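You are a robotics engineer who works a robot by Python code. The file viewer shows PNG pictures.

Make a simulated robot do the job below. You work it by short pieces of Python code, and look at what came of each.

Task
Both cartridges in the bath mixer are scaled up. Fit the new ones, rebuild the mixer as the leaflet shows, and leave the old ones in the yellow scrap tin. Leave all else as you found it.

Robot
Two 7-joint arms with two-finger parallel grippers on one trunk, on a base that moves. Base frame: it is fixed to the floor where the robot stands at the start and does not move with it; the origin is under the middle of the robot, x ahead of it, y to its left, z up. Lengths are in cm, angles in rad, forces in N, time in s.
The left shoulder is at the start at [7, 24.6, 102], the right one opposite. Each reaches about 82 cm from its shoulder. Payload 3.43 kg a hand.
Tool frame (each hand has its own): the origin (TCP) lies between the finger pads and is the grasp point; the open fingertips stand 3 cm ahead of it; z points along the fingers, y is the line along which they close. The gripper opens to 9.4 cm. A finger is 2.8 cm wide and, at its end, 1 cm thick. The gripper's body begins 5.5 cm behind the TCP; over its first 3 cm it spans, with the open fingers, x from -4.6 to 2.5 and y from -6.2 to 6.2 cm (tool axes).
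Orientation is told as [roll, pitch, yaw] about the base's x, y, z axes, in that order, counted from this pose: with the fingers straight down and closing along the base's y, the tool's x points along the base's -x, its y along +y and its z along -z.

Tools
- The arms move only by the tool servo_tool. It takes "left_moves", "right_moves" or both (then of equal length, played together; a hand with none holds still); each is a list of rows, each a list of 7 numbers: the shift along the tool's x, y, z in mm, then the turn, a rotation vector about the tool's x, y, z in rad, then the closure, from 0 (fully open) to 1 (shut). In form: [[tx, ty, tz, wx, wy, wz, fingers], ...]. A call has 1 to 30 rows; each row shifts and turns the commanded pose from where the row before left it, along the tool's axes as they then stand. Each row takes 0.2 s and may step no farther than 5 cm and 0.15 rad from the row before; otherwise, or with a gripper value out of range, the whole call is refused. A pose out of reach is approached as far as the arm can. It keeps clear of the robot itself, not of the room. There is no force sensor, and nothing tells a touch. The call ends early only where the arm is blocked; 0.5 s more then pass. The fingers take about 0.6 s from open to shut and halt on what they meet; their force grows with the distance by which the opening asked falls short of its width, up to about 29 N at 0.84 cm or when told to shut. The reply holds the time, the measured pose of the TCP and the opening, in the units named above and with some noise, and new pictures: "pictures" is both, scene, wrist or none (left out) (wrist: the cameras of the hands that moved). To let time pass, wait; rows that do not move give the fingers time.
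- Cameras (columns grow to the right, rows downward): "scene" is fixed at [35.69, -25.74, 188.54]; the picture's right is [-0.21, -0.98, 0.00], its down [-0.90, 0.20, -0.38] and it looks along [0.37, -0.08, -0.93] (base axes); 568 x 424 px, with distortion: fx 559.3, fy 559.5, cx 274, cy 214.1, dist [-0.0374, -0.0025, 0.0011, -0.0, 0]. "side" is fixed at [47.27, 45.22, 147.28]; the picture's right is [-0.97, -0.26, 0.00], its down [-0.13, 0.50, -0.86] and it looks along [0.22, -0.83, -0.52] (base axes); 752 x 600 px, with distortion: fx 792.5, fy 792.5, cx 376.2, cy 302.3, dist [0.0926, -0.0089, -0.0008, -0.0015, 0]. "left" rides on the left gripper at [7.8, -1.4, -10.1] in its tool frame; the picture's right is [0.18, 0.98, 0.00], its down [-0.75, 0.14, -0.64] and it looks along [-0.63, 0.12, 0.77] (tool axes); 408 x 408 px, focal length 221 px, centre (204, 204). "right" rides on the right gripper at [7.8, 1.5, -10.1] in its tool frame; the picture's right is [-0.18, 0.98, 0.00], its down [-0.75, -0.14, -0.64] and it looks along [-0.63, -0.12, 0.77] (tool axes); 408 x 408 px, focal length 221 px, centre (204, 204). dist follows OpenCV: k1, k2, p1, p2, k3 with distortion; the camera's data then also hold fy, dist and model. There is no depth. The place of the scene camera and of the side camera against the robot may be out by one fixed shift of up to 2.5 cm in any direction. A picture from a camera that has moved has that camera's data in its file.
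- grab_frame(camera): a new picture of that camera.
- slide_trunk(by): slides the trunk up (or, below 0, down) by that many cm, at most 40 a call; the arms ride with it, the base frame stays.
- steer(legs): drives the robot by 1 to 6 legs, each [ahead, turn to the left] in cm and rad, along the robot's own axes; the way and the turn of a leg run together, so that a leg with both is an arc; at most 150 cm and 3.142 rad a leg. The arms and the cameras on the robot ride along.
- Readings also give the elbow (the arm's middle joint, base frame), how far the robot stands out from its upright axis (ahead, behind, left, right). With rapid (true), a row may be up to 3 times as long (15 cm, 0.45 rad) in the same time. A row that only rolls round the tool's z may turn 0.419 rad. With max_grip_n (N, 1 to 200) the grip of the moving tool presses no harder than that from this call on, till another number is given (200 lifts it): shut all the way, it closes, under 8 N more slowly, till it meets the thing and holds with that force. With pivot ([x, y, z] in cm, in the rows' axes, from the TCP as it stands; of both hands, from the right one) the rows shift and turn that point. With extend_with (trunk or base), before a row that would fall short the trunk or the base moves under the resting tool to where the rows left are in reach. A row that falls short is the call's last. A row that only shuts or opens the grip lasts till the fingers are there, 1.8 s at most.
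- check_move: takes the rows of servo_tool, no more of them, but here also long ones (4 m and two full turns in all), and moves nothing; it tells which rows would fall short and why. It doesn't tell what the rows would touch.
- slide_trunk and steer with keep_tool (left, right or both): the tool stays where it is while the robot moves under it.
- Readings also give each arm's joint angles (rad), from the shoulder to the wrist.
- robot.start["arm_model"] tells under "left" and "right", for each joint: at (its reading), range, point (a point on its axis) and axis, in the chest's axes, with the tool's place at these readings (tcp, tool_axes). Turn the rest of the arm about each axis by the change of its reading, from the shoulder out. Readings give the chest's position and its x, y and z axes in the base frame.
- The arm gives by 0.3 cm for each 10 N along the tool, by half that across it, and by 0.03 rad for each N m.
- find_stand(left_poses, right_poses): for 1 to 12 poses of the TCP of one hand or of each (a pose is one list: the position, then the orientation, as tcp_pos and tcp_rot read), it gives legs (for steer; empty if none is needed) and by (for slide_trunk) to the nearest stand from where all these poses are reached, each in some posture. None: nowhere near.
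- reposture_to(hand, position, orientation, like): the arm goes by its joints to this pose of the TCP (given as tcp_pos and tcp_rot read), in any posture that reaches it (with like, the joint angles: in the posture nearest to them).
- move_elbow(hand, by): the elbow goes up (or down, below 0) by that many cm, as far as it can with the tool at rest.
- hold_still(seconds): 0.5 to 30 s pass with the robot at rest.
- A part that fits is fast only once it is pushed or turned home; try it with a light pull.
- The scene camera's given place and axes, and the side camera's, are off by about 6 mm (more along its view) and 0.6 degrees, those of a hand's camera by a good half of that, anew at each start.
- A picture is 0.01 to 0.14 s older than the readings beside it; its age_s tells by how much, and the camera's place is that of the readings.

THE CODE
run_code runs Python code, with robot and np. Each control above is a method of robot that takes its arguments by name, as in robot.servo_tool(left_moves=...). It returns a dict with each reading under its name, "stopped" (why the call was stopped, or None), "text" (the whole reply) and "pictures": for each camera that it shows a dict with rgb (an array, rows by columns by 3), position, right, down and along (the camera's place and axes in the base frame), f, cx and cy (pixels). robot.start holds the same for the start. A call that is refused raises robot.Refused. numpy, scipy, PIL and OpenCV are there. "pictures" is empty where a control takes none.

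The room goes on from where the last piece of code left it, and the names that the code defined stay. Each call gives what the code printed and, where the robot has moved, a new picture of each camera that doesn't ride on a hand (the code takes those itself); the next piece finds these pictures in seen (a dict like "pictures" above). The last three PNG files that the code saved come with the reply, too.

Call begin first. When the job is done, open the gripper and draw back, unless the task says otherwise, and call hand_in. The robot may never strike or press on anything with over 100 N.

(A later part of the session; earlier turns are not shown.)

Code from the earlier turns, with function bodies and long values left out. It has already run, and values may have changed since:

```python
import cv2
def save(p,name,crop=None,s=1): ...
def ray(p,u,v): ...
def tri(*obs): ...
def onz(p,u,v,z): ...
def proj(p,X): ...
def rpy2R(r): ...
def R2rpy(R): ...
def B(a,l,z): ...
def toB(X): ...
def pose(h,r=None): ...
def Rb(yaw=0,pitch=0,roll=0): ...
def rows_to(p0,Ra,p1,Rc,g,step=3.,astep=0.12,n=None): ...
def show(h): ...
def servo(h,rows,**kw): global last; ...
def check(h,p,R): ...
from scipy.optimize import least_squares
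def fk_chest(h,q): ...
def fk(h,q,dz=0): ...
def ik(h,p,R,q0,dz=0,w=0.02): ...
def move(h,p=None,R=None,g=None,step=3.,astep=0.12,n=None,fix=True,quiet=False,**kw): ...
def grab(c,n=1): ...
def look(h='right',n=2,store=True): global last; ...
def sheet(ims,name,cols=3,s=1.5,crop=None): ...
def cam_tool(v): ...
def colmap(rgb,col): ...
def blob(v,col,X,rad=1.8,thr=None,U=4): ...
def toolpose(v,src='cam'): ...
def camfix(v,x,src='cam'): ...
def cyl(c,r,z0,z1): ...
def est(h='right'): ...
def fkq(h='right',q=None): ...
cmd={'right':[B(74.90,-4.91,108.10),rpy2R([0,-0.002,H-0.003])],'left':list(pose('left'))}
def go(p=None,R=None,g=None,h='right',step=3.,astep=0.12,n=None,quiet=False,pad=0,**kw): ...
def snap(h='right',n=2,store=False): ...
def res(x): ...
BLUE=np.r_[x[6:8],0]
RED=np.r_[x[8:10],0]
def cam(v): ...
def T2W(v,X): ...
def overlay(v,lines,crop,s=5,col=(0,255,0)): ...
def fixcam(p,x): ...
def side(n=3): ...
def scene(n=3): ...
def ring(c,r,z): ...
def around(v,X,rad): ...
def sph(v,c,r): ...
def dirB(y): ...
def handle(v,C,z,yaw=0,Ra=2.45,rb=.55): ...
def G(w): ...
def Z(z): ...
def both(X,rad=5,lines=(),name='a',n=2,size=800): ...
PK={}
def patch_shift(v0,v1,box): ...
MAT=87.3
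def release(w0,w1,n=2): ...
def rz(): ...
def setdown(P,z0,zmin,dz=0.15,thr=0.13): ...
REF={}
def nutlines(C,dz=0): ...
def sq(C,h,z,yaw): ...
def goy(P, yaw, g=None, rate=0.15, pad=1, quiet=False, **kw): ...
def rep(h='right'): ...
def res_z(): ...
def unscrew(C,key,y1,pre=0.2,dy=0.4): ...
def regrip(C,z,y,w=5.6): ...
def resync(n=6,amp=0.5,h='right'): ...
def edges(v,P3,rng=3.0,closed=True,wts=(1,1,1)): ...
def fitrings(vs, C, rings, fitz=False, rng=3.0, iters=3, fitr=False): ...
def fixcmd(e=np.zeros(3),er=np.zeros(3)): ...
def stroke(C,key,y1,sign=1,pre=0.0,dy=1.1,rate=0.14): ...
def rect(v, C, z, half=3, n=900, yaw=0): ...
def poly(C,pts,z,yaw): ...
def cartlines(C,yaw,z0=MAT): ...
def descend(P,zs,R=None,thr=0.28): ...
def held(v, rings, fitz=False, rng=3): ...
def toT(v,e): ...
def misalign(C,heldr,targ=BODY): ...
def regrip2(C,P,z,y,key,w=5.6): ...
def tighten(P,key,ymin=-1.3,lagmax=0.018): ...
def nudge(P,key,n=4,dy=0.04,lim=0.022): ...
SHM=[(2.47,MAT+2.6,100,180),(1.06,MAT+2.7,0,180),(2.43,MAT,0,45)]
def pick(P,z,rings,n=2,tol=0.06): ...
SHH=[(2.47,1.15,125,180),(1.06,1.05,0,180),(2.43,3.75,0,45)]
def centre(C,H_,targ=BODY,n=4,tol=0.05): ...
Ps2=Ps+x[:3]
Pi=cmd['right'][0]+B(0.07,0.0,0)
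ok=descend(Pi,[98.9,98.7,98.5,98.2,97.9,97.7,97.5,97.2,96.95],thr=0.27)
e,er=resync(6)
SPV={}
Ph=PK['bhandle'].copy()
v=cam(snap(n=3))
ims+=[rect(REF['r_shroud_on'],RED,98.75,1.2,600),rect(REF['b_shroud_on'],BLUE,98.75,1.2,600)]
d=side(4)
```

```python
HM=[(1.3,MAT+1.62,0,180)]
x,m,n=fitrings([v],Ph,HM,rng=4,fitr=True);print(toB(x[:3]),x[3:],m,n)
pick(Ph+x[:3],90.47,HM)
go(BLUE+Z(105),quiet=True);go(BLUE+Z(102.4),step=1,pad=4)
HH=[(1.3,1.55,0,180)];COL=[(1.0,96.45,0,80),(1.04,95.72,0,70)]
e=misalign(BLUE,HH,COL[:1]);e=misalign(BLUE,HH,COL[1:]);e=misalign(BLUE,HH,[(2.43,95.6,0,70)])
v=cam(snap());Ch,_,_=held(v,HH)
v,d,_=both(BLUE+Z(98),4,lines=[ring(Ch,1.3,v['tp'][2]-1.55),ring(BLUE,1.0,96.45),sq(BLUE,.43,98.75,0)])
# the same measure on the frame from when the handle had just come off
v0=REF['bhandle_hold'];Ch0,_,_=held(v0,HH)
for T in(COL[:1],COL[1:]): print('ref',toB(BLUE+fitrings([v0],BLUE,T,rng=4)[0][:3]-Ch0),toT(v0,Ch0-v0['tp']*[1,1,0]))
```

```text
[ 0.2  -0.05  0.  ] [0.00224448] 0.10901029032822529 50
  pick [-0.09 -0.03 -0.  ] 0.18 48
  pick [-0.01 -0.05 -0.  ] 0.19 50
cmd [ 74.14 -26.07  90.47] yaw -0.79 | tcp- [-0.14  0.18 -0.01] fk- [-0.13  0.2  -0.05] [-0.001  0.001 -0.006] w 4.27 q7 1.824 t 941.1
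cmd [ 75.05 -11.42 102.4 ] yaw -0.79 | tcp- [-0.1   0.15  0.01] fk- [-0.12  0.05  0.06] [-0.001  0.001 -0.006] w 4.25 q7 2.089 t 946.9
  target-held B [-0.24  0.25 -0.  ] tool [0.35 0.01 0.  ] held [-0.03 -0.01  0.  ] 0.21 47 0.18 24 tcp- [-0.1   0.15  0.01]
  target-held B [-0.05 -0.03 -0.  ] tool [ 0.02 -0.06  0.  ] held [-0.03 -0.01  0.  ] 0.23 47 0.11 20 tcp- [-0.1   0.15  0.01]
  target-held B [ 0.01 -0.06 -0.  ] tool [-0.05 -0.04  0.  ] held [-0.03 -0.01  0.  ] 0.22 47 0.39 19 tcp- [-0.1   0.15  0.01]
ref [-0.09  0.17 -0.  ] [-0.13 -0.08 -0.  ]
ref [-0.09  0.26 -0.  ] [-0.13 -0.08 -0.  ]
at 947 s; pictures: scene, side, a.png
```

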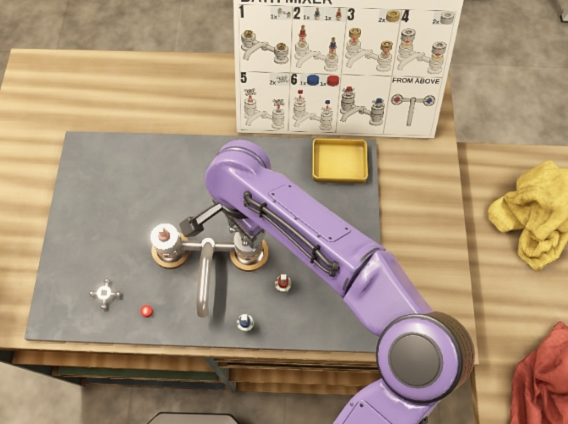

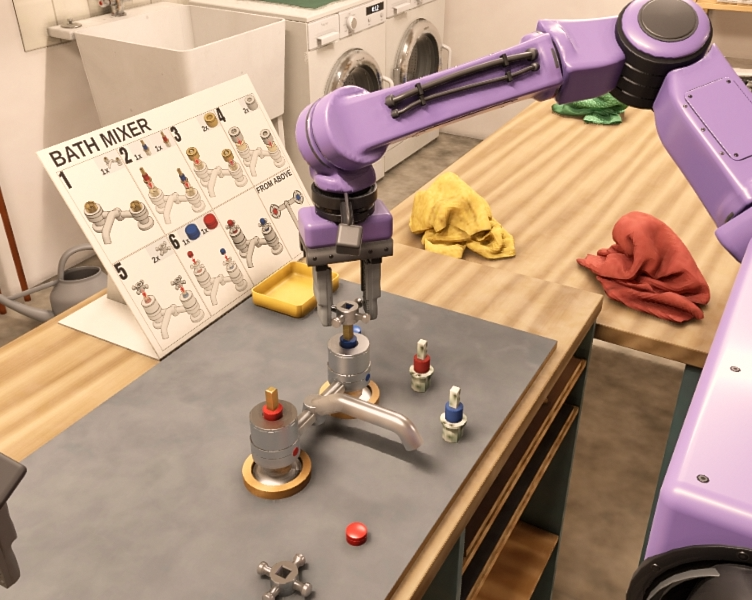

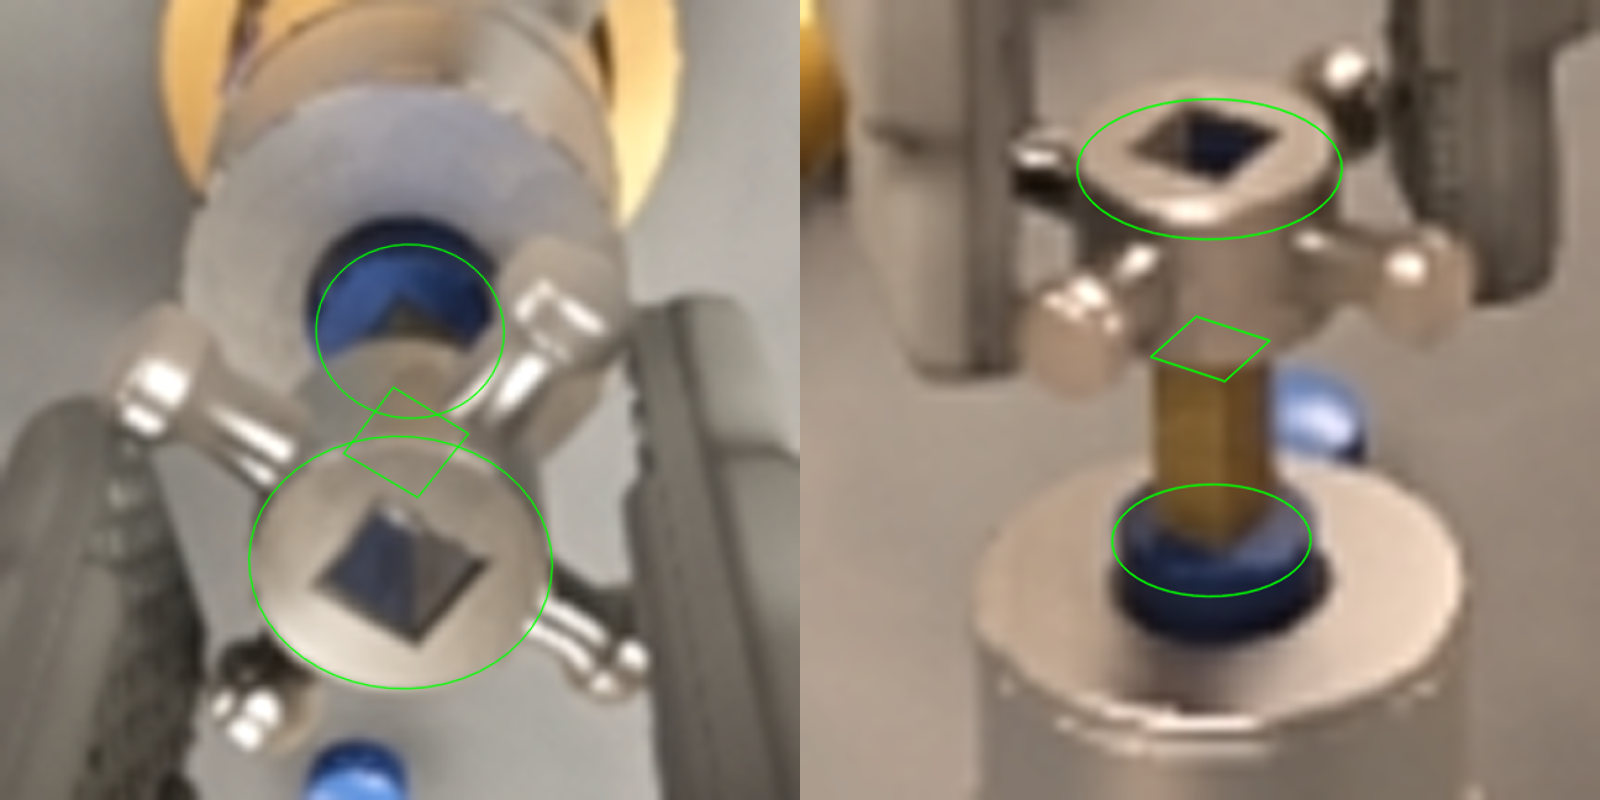

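```python
Pi=cmd['right'][0]+B(-0.06,-0.05,0)
ok=descend(Pi,[102.2,102.0,101.85,101.7,101.55,101.3,101.0,100.6,100.2,99.95],thr=0.24)
if ok: descend(Pi,[99.8,99.65,99.5,99.35,99.2],thr=0.38)
v,d,_=both(BLUE+Z(97.5),4)
```

```text
102.20:0.04(-0.10,0.06) 102.00:0.00(-0.01,0.25) 101.85:0.16(-0.01,0.28) 101.70:0.20(-0.01,0.25) 101.55:0.31(-0.03,0.15) BLOCKED
at 951 s; pictures: scene, side, a.png
```

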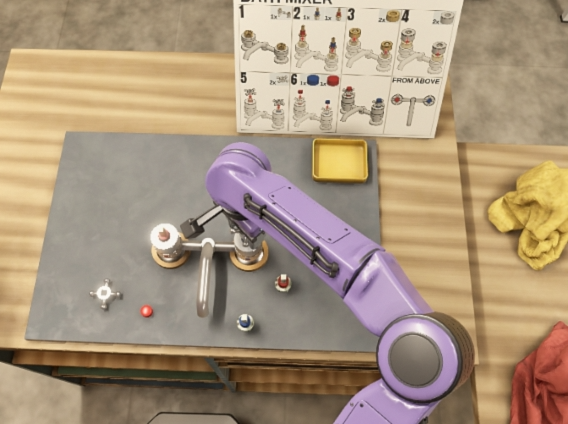

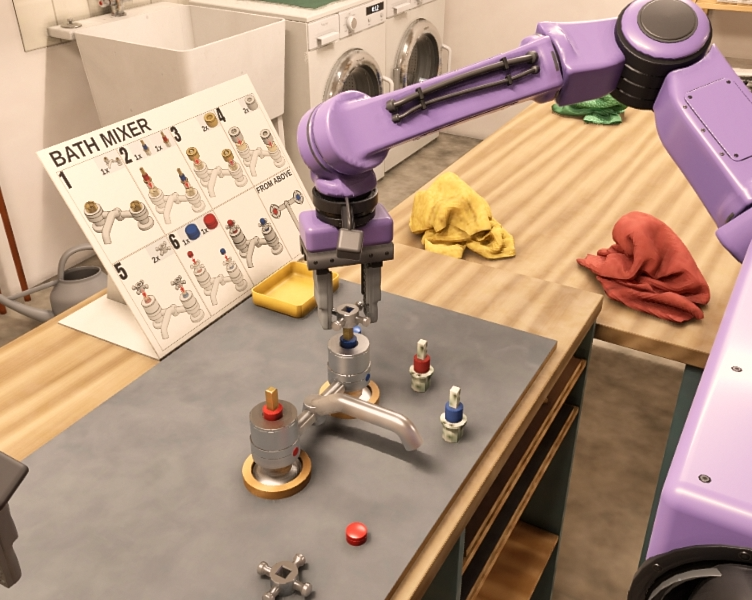

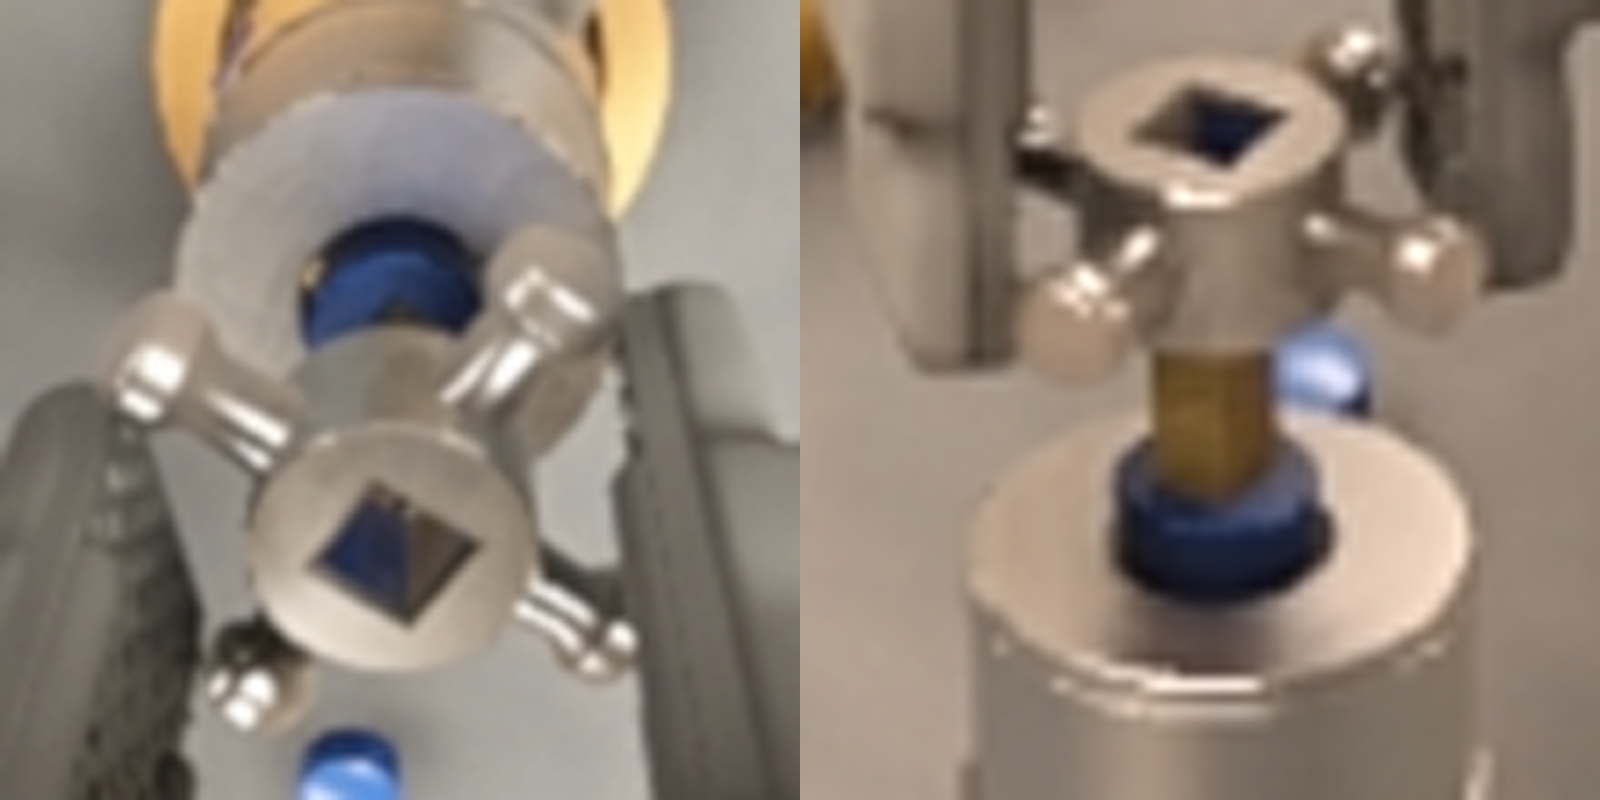

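```python
go(Pi*[1,1,0]+Z(102.5),pad=2)
def lateral(C,HH_,T):
    e=misalign(C,HH_,T);return e@cmd['right'][1][:,1]
T2=[(1.04,95.72,0,100)]
l1=lateral(BLUE,HH,T2)
go(cmd['right'][0],Rb(np.pi/4),pad=4)
l2=lateral(BLUE,HH,T2)
v=cam(snap());Ch,_,_=held(v,HH)
v,d,_=both(BLUE+Z(98),4,lines=[ring(Ch,1.3,v['tp'][2]-1.55),ring(BLUE,1.0,96.45),sq(BLUE,.43,98.75,0),sq(BLUE,.43,96.45,0)])
```

```text
cmd [ 74.99 -11.47 102.5 ] yaw -0.79 | tcp- [-0.1   0.05  0.  ] fk- [-0.13  0.01  0.  ] [-0.002  0.002 -0.007] w 4.25 q7 2.084 t 951.5
  target-held B [-0.07  0.01 -0.  ] tool [ 0.05 -0.04  0.  ] held [-0.03 -0.01  0.  ] 0.23 46 0.17 26 tcp- [-0.1   0.05  0.  ]
cmd [ 74.99 -11.47 102.5 ] yaw 0.79 | tcp- [ 0.05  0.2  -0.11] fk- [0.   0.16 0.03] [ 0.     0.001 -0.003] w 4.25 q7 0.705 t 955.2
  target-held B [-0.13 -0.28  0.  ] tool [ 0.29 -0.11  0.  ] held [-0.06 -0.03  0.  ] 0.2 48 0.15 28 tcp- [ 0.05  0.2  -0.11]
at 955 s; pictures: scene, side, a.png
```

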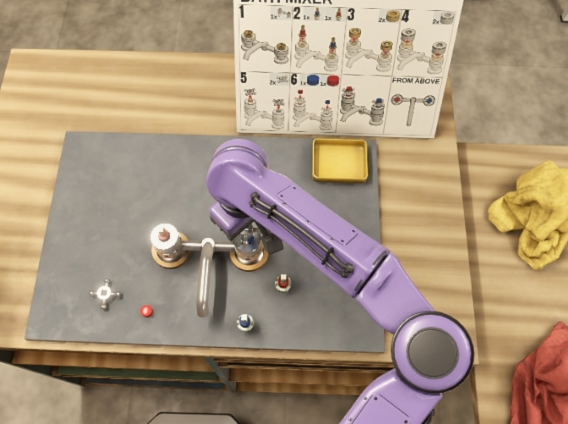

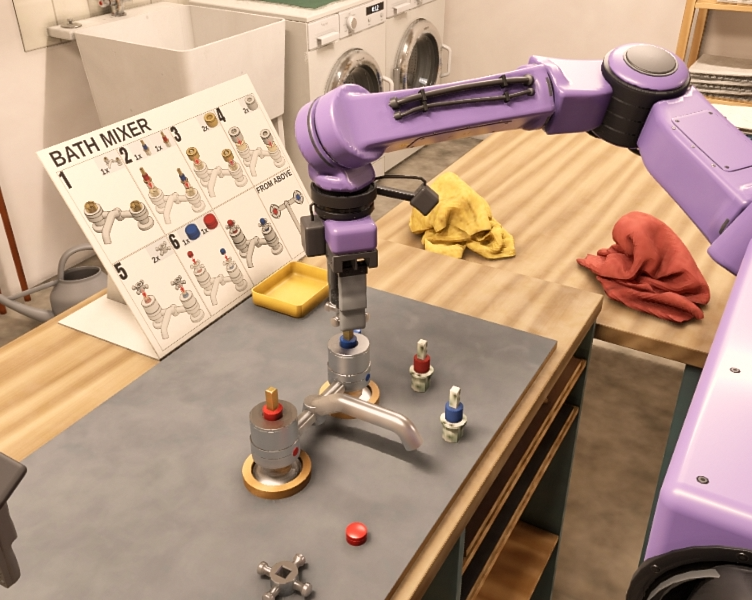

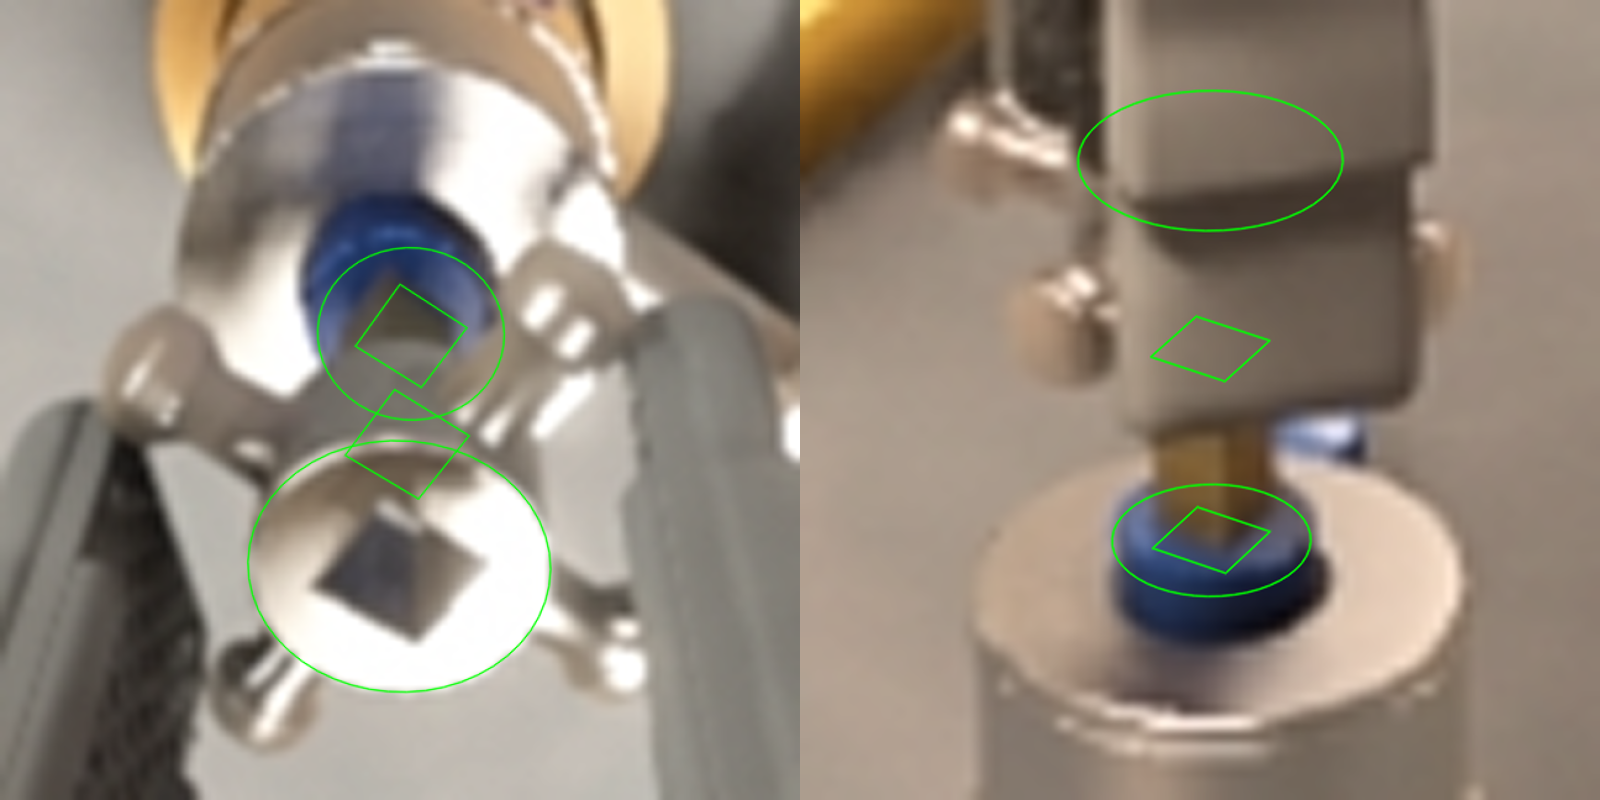

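```python
def mis2(C,H_,T,bx): return misalign(C,H_,T)-bx*cmd['right'][1][:,0]
def centre2(C,H_,T,bx,n=5,tol=0.045):
    for i in range(n):
        e=mis2(C,H_,T,bx);assert np.linalg.norm(e)<0.45
        if np.linalg.norm(e)<tol: break
        go(cmd['right'][0]+0.6*e,pad=4,quiet=True)
descend(cmd['right'][0],[102.25])
centre2(BLUE,HH,T2,0.12)
ok=descend(cmd['right'][0],[102.1,101.95,101.8,101.65,101.5,101.3],thr=0.24)
e=mis2(BLUE,HH,T2,0.12)
v,d,_=both(BLUE+Z(97.5),4)
```

```text
102.25:0.04(-0.04,0.22)
  target-held B [-0.08 -0.29  0.  ] tool [ 0.26 -0.15  0.  ] held [-0.06 -0.03  0.  ] 0.2 48 0.24 25 tcp- [-0.04  0.22  0.11]
  target-held B [-0.08 -0.07  0.  ] tool [0.11 0.   0.  ] held [-0.07 -0.03  0.  ] 0.21 48 0.09 28 tcp- [ 0.03  0.12 -0.1 ]
102.10:-0.05(-0.01,0.16) 101.95:0.07(-0.01,0.16) 101.80:0.01(-0.10,0.24) 101.65:-0.02(0.02,0.16) 101.50:-0.02(-0.11,0.23) 101.30:0.08(-0.01,0.20)
  target-held B [-0.15 -0.15  0.  ] tool [ 0.21 -0.    0.  ] held [-0.06 -0.04  0.  ] 0.21 47 0.13 23 tcp- [-0.01  0.2   0.13]
at 961 s; pictures: scene, side, a.png
```

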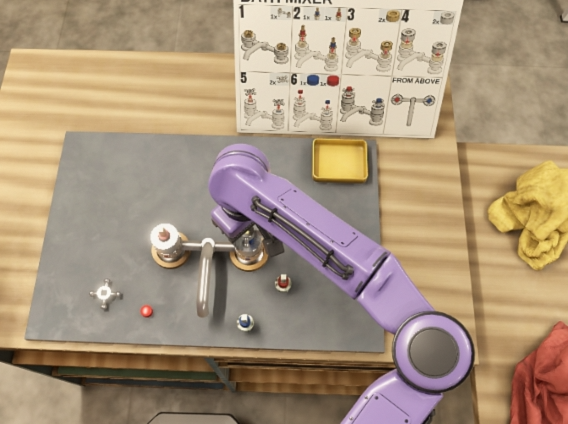

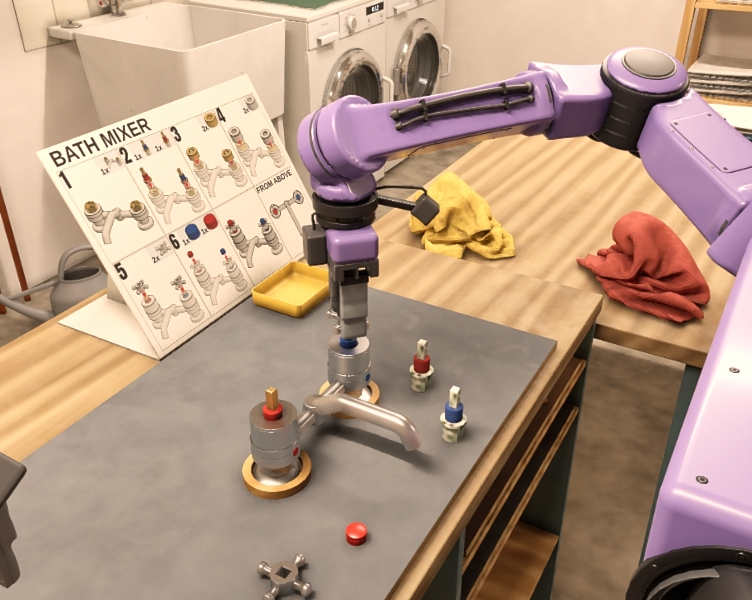

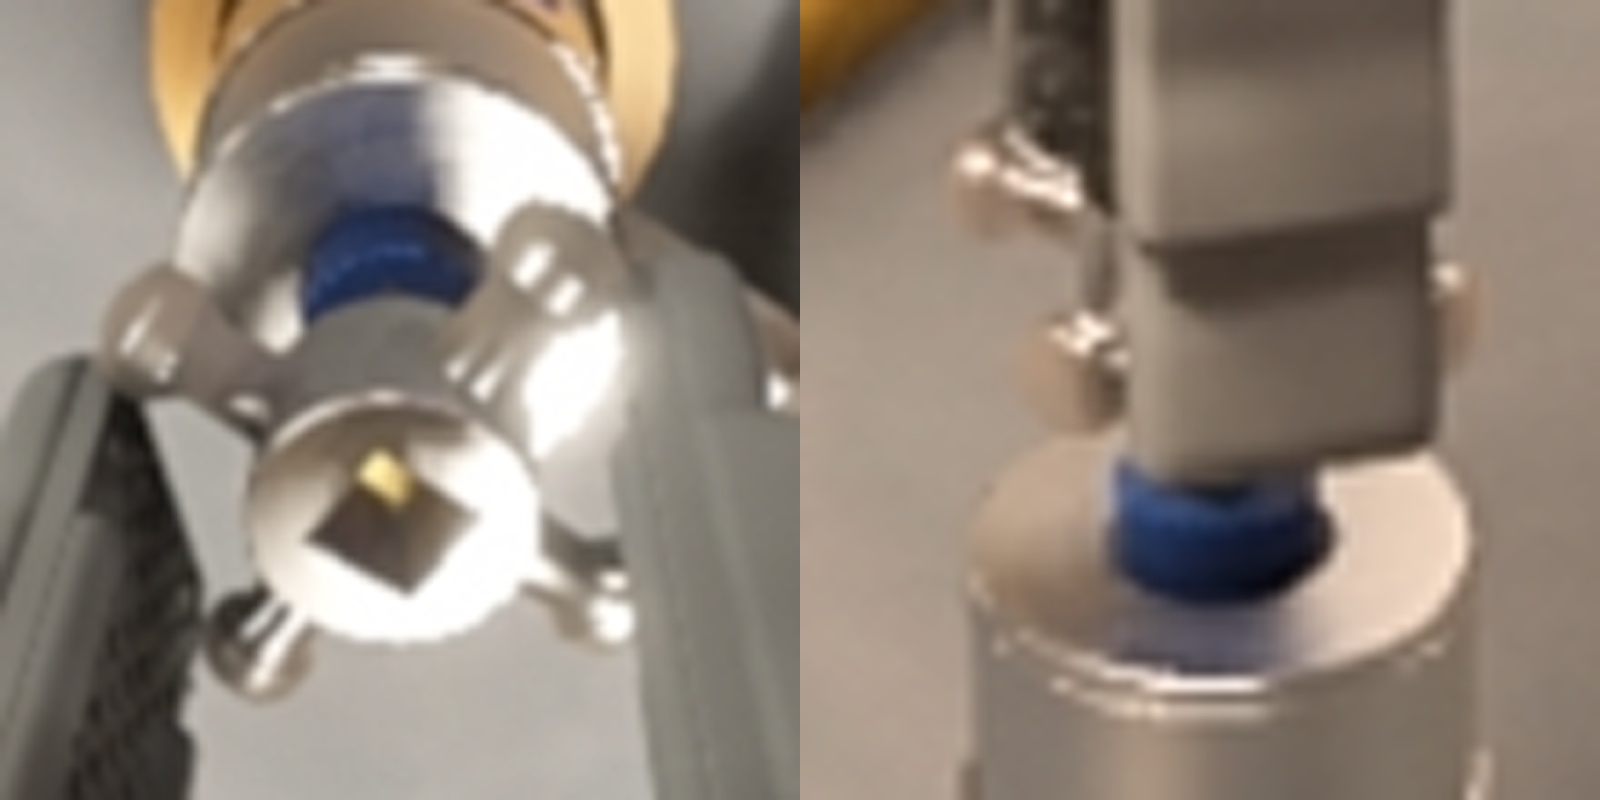

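```python
Pi=cmd['right'][0]*[1,1,0]
ok=descend(Pi,[101.0,100.6,100.2,99.95],thr=0.27)
assert ok
descend(Pi,[99.8,99.65,99.5,99.35,99.2],thr=0.38)
zs=cmd['right'][0][2]+rz();print('seat',zs)
go(Pi+Z(zs-0.05),pad=1,quiet=True);release(4.3,6.4)
im0=both(BLUE+Z(97.5),4,name=None,size=600)[2]
go(Pi+Z(105),step=1.5,quiet=True)
Ph=PK['rhandle'].copy()
go(Ph+Z(105),Rb(-np.pi/4),quiet=True);go(Ph+Z(95),step=2,pad=4)
v=cam(snap(n=3));x,m,n=fitrings([v],Ph,HM,rng=4);print(toB(x[:3]),m,n)
save(np.hstack([im0,rect(v,Ph+x[:3],MAT+1.6,3.5,600)]),'a')
```

```text
101.00:0.05(0.08,0.14) 100.60:0.12(0.04,0.15) 100.20:0.06(-0.06,0.13) 99.95:0.06(-0.01,0.10)
99.80:0.10(0.08,0.14) 99.65:0.12(0.09,0.23) 99.50:0.20(0.05,0.24) 99.35:0.34(0.07,0.23) 99.20:0.50(0.06,0.24) BLOCKED
seat 99.69948316630544
cmd [ 75.   -11.6   99.65] yaw 0.79 | tcp- [-0.14  0.24 -0.04] fk- [-0.14  0.15  0.05] [-0.001  0.001 -0.006] w 6.36 q7 0.693 t 969.9
cmd [66. 15. 95.] yaw -0.79 | tcp- [0.24 0.3  0.06] fk- [0.11 0.34 0.01] [-0.002 -0.004 -0.003] w 6.36 q7 2.365 t 976.4
[-0.13 -0.2   0.  ] 0.17815574011255264 50
at 976 s; pictures: scene, side, a.png
```

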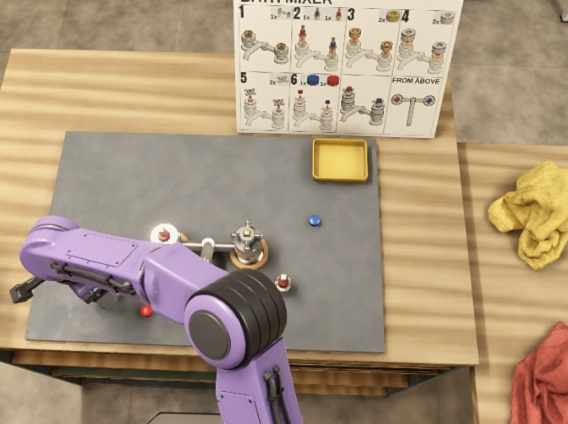

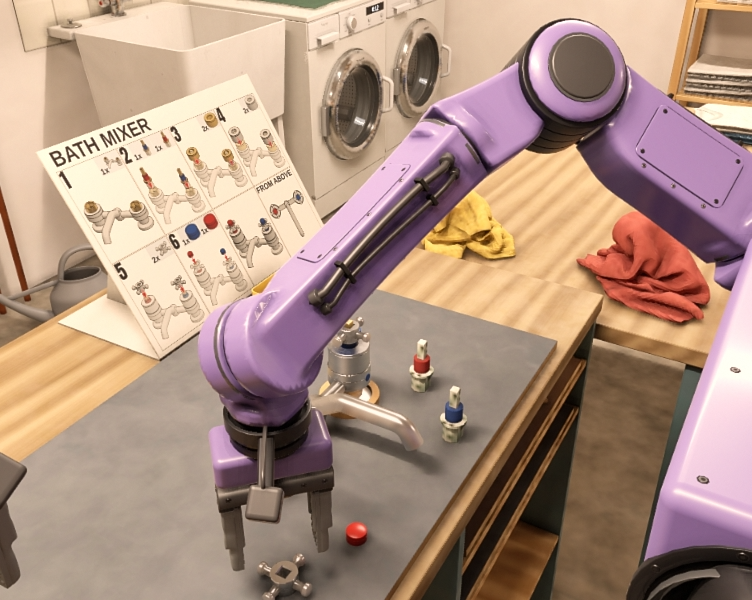

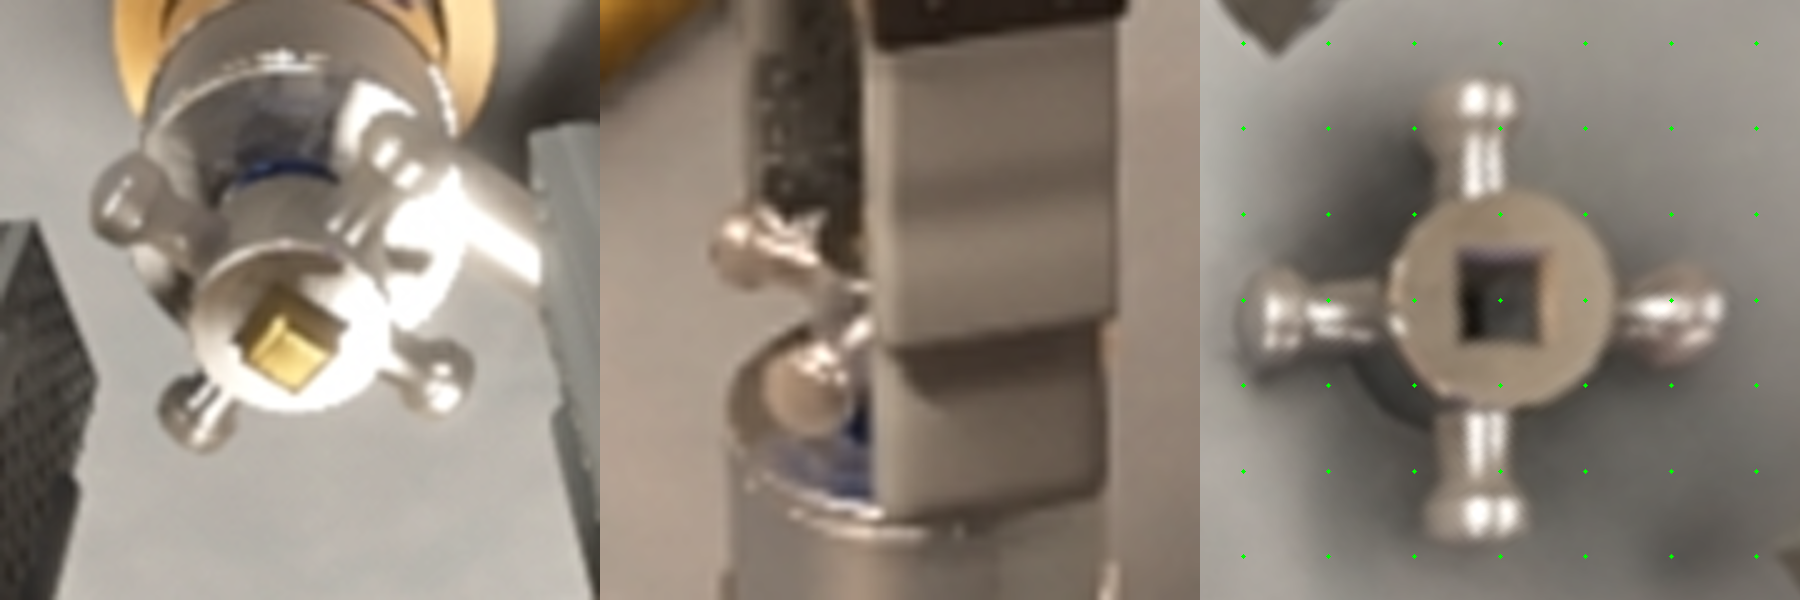

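```python
fixcmd(B(0.05,0.2,0.03))
pick(Ph+x[:3]+B(0.05,0.2,0),90.47,HM)
go(RED+Z(105),quiet=True);go(RED+Z(102.5),step=1,pad=4)
e=misalign(RED,HH,T2)
go(cmd['right'][0],Rb(np.pi/4),pad=4)
descend(cmd['right'][0],[102.25])
centre2(RED,HH,T2,0.15)
v=cam(snap());Ch,_,_=held(v,HH)
v,d,_=both(RED+Z(98),4,lines=[ring(Ch,1.3,v['tp'][2]-1.55),ring(Ch,1.0,96.6),sq(Ch,.43,96.6,0)])
```

```text
pick [-0.01 -0.01 -0.  ] 0.22 47
cmd [65.92 15.   90.47] yaw -0.79 | tcp- [ 0.04  0.08 -0.12] fk- [ 0.03  0.09 -0.01] [-0.002 -0.004 -0.003] w 4.31 q7 2.356 t 980.6
cmd [ 75.11   3.58 102.5 ] yaw -0.79 | tcp- [-0.26 -0.2  -0.01] fk- [-0.25 -0.21  0.09] [-0.002 -0.004 -0.003] w 4.25 q7 2.168 t 986.5
  target-held B [ 0.11  0.33 -0.  ] tool [0.16 0.32 0.  ] held [-0.12 -0.05  0.  ] 0.37 44 0.22 26 tcp- [-0.26 -0.2  -0.01]
cmd [ 75.11   3.58 102.5 ] yaw 0.79 | tcp- [0.02 0.08 0.01] fk- [ 0.   -0.04  0.08] [ 0.001 -0.001 -0.004] w 4.25 q7 0.84 t 990.2
102.25:0.05(0.10,-0.05)
  target-held B [-0.32 -0.21  0.  ] tool [0.37 0.07 0.  ] held [-0.14 -0.05  0.  ] 0.33 47 0.12 28 tcp- [ 0.1  -0.05 -0.04]
  target-held B [-0.17 -0.11  0.  ] tool [0.2  0.04 0.  ] held [-0.14 -0.05  0.  ] 0.35 46 0.11 26 tcp- [ 0.07 -0.16  0.02]
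  target-held B [-0.08 -0.14  0.  ] tool [ 0.15 -0.04  0.  ] held [-0.13 -0.05  0.  ] 0.33 47 0.16 28 tcp- [0.02 0.06 0.04]
at 993 s; pictures: scene, side, a.png
```

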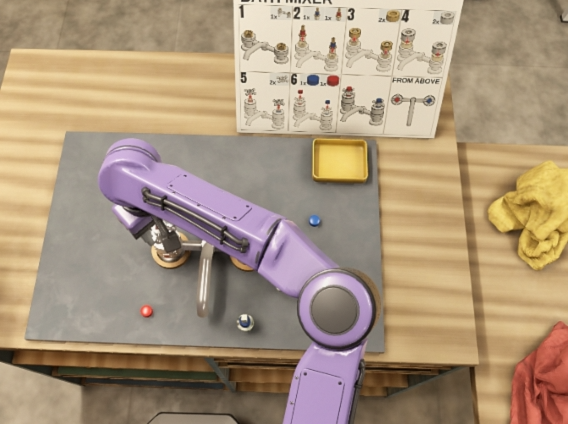

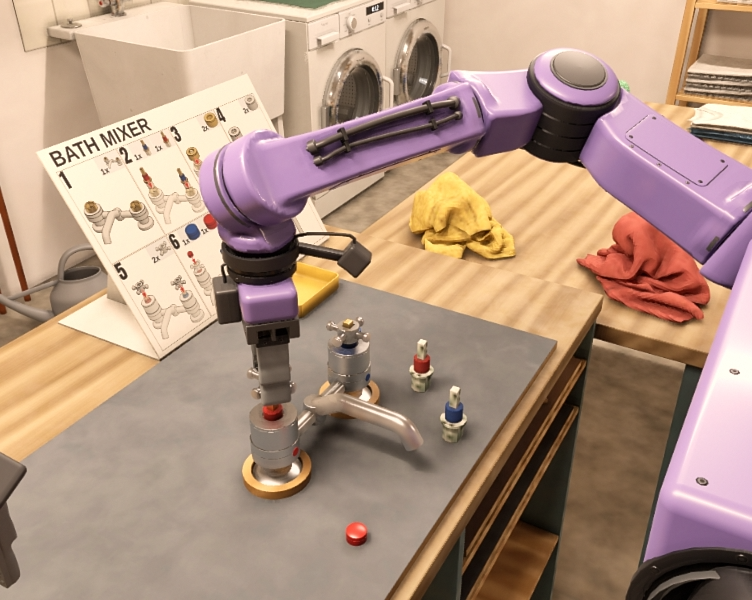

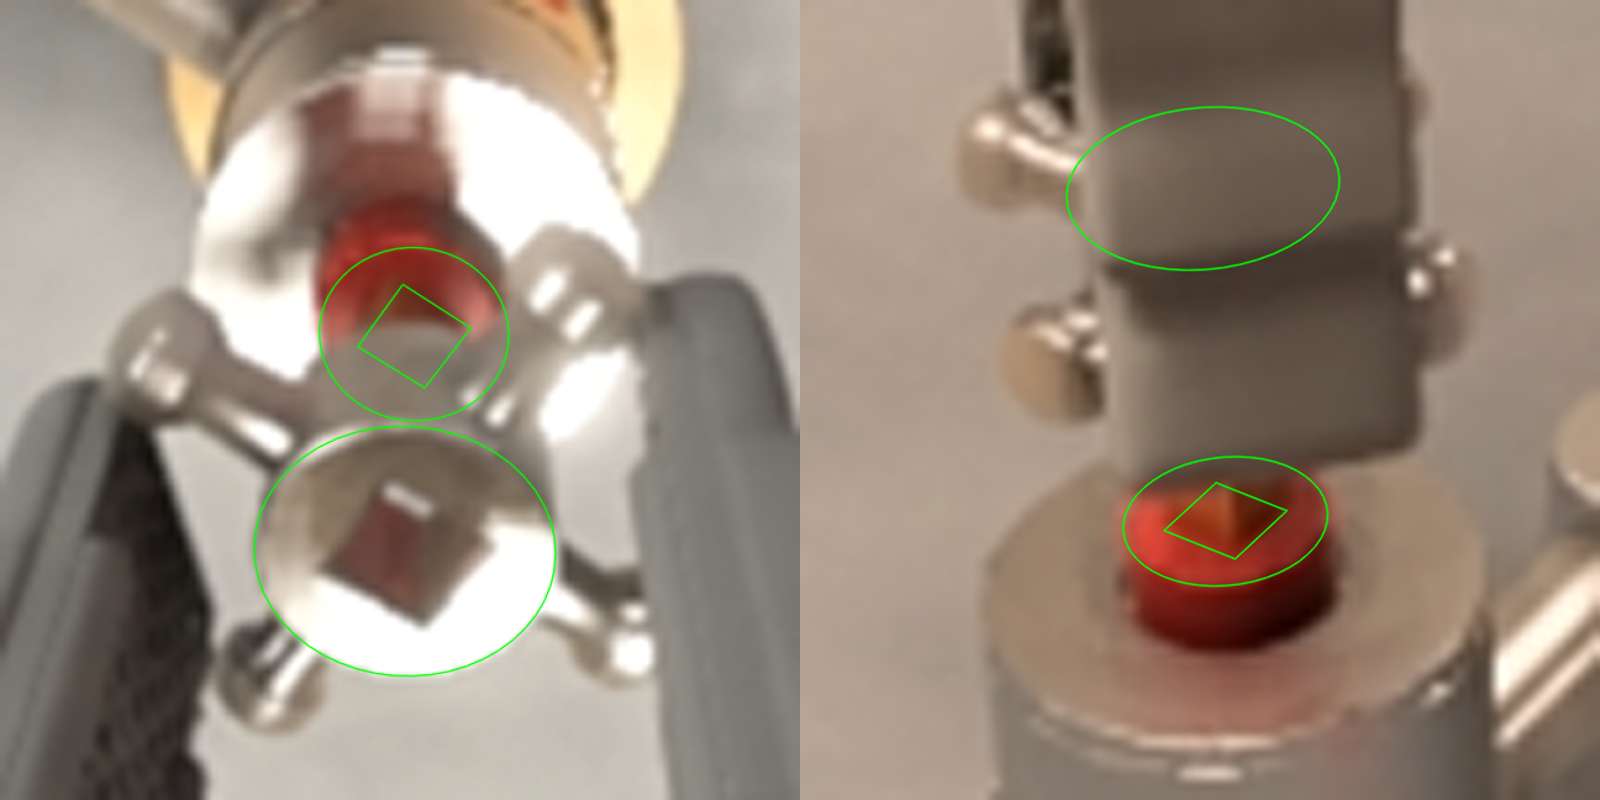

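```python
Rr=cmd['right'][1];go(cmd['right'][0]-0.05*Rr[:,1]-0.03*Rr[:,0],pad=3,quiet=True)
e=misalign(RED,HH,T2)
ok=descend(cmd['right'][0],[102.1,101.95,101.8,101.65,101.5,101.3],thr=0.24)
e=misalign(RED,HH,T2)
v,d,_=both(RED+Z(97.5),4)
```

```text
target-held B [-0.09 -0.06  0.  ] tool [0.11 0.02 0.  ] held [-0.13 -0.05  0.  ] 0.35 47 0.17 27 tcp- [-0.07  0.07 -0.12]
102.10:0.03(-0.02,-0.01) 101.95:-0.03(0.01,0.06) 101.80:-0.01(-0.01,0.02) 101.65:0.10(-0.01,0.02) 101.50:0.32(-0.04,-0.07) BLOCKED
  target-held B [0.02 0.07 0.  ] tool [-0.07  0.03  0.  ] held [-0.14 -0.05  0.  ] 0.33 46 0.23 21 tcp- [-0.04 -0.07  0.34]
at 998 s; pictures: scene, side, a.png
```

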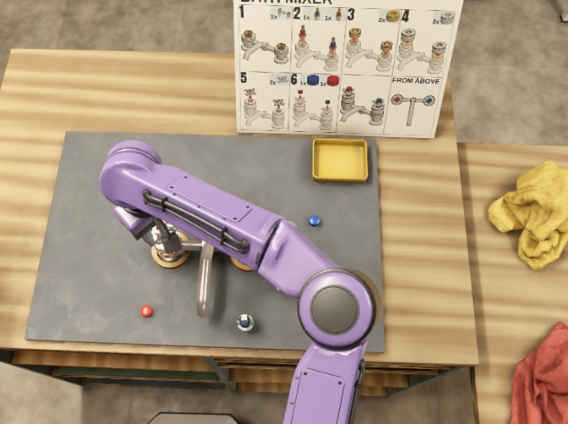

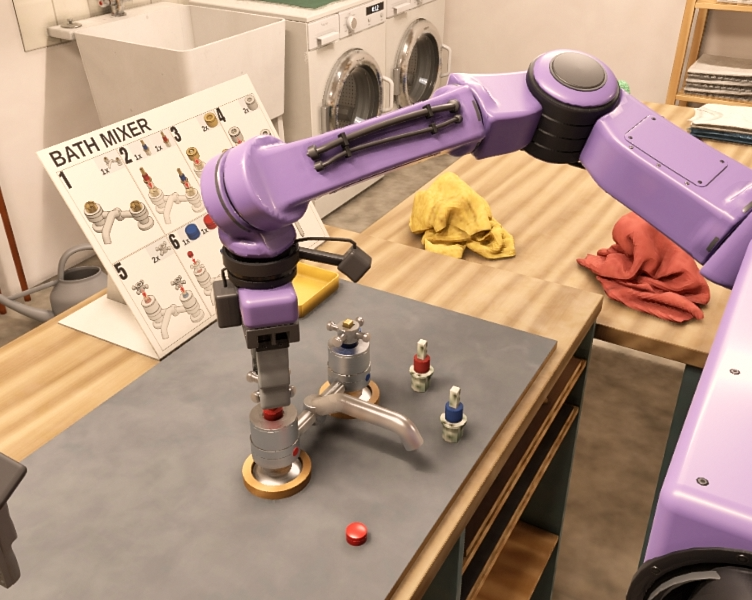

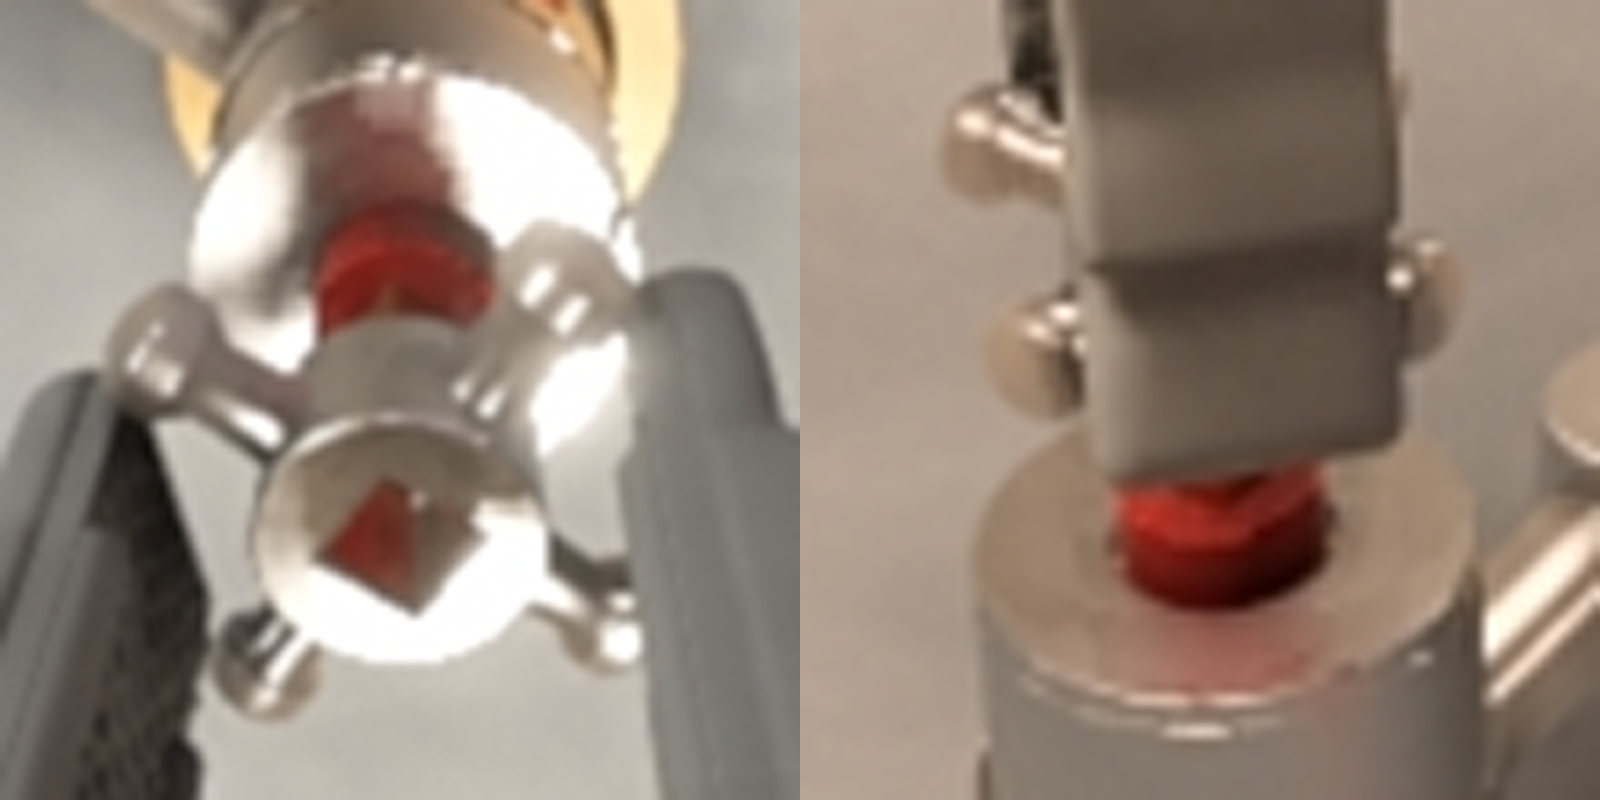

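```python
go(cmd['right'][0]*[1,1,0]+Z(102.05),pad=3)
d=side(5)
x,m,n=fitrings([d],RED,[(2.47,95.7,95,180),(2.5,93.0,0,80)],rng=3);print('axis in side cam',toB(x[:3]),m,n)
Cs=RED+x[:3]
L=handle(d,Cs,99.75)[:4]+[ring(Cs,1.0,96.55),ring(Cs,2.47,95.7)]
save(overlay(d,L,around(d,RED+Z(98),4),14),'a')
e=misalign(RED,HH,T2)
```

```text
cmd [ 75.     3.5  102.05] yaw 0.79 | tcp- [-0.03  0.04 -0.07] fk- [-0.06 -0.02 -0.06] [ 0.001 -0.002 -0.004] w 4.25 q7 0.845 t 998.5
axis in side cam [-0.03  0.02  0.  ] 0.377519299263505 35
  target-held B [-0.09 -0.15  0.  ] tool [ 0.17 -0.04  0.  ] held [-0.14 -0.06  0.  ] 0.43 45 0.23 27 tcp- [-0.03  0.04 -0.07]
at 999 s; pictures: scene, side, a.png
```

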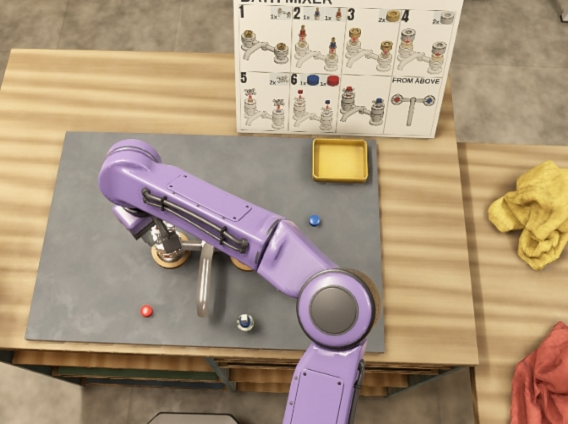

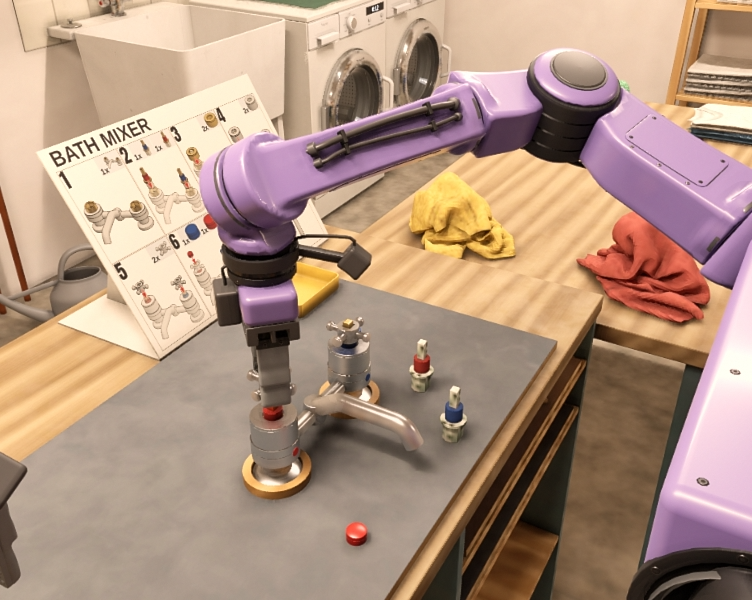

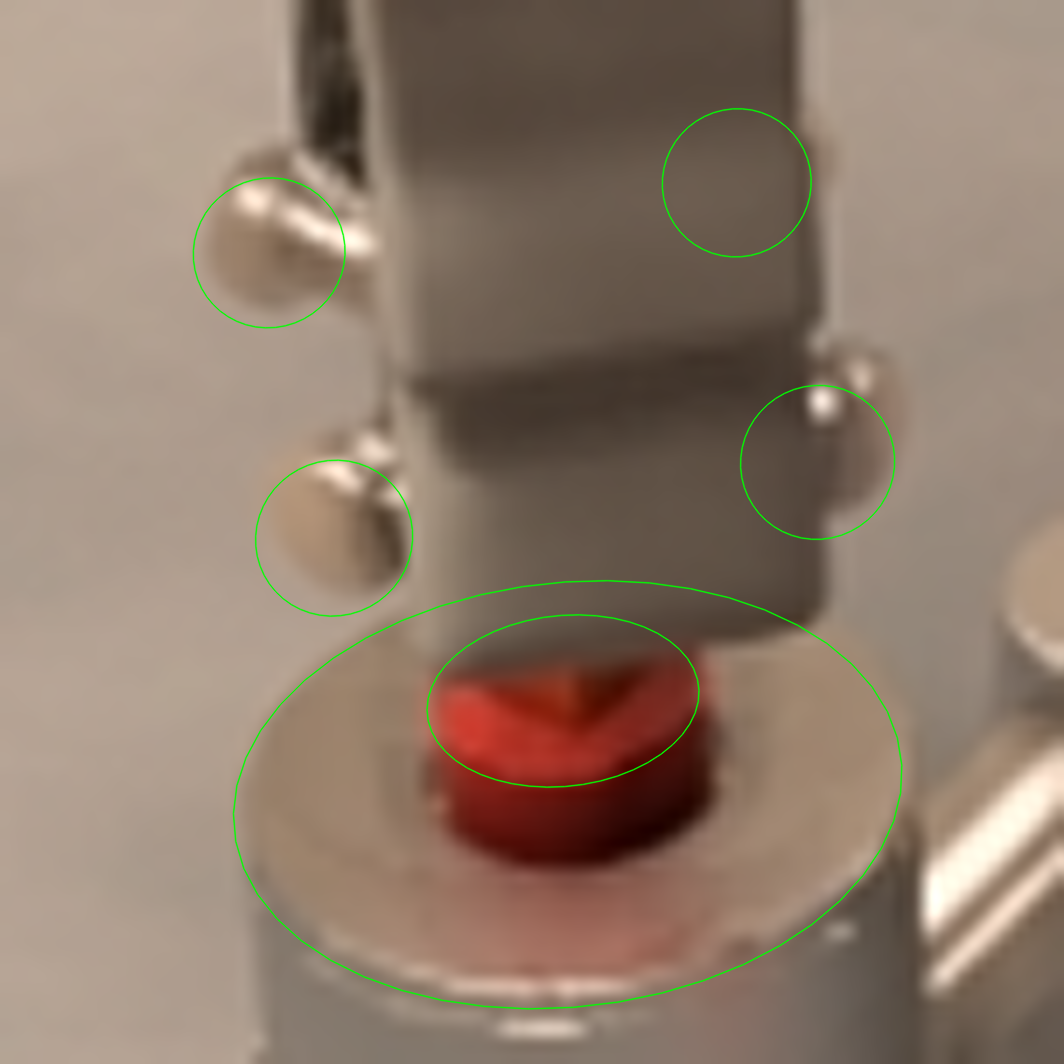

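```python
v=cam(snap(n=5));Ch,m,n=held(v,HH,fitz=True);print(toT(v,Ch-v['tp']*[1,1,0]),m,n)
zt=v['tp'][2]-1.55+Ch[2]
def fitsq(v,C,z,h0):
    t=np.linspace(-.6,.6,7)
    def P(x):
        out=[]
        for k in range(4):
            nn=dirB(x[2]+k*np.pi/2);tt=dirB(x[2]+(k+1)*np.pi/2)
            out.append(C*[1,1,0]+Z(z)+B(x[0],x[1],0)+x[3]*(nn+np.outer(t,tt)))
        return out
    x=np.array([0,0,0,h0])
    for it in range(3):
        E=[[a[1:-1] for a in edges(v,L,2.0 if it==0 else 1.2)] for L in P(x)]
        f=lambda x:np.concatenate([((proj(v,L)[1:-1]-e)*nr).sum(1)*(g>2) for L,(e,nr,g) in zip(P(x),E)])
        s=least_squares(f,x,loss='cauchy',f_scale=.3);x=s.x
    return x.round(3),np.median(abs(s.fun)).round(2)
print('hole',fitsq(v,Ch,zt,.5))
print('spindle',fitsq(SPV['r'],RED+B(-.05,-.15,0),98.75,.44),fitsq(SPV['b'],BLUE+B(0,-.1,0),98.75,.44))
sheet([rect(v,Ch,zt,3.2,800),rect(v,Ch,zt,1.4,800)],'a',2,1)
```

```text
[ 0.11  0.01 -0.3 ] 0.13124567295131906 37
hole (array([0.019, 0.014, 0.029, 0.539]), np.float64(0.13))
spindle (array([-0.004, -0.047, -0.037,  0.395]), np.float64(0.18)) (array([ 0.013, -0.058, -0.039,  0.413]), np.float64(0.04))
at 999 s; pictures: a.png
```

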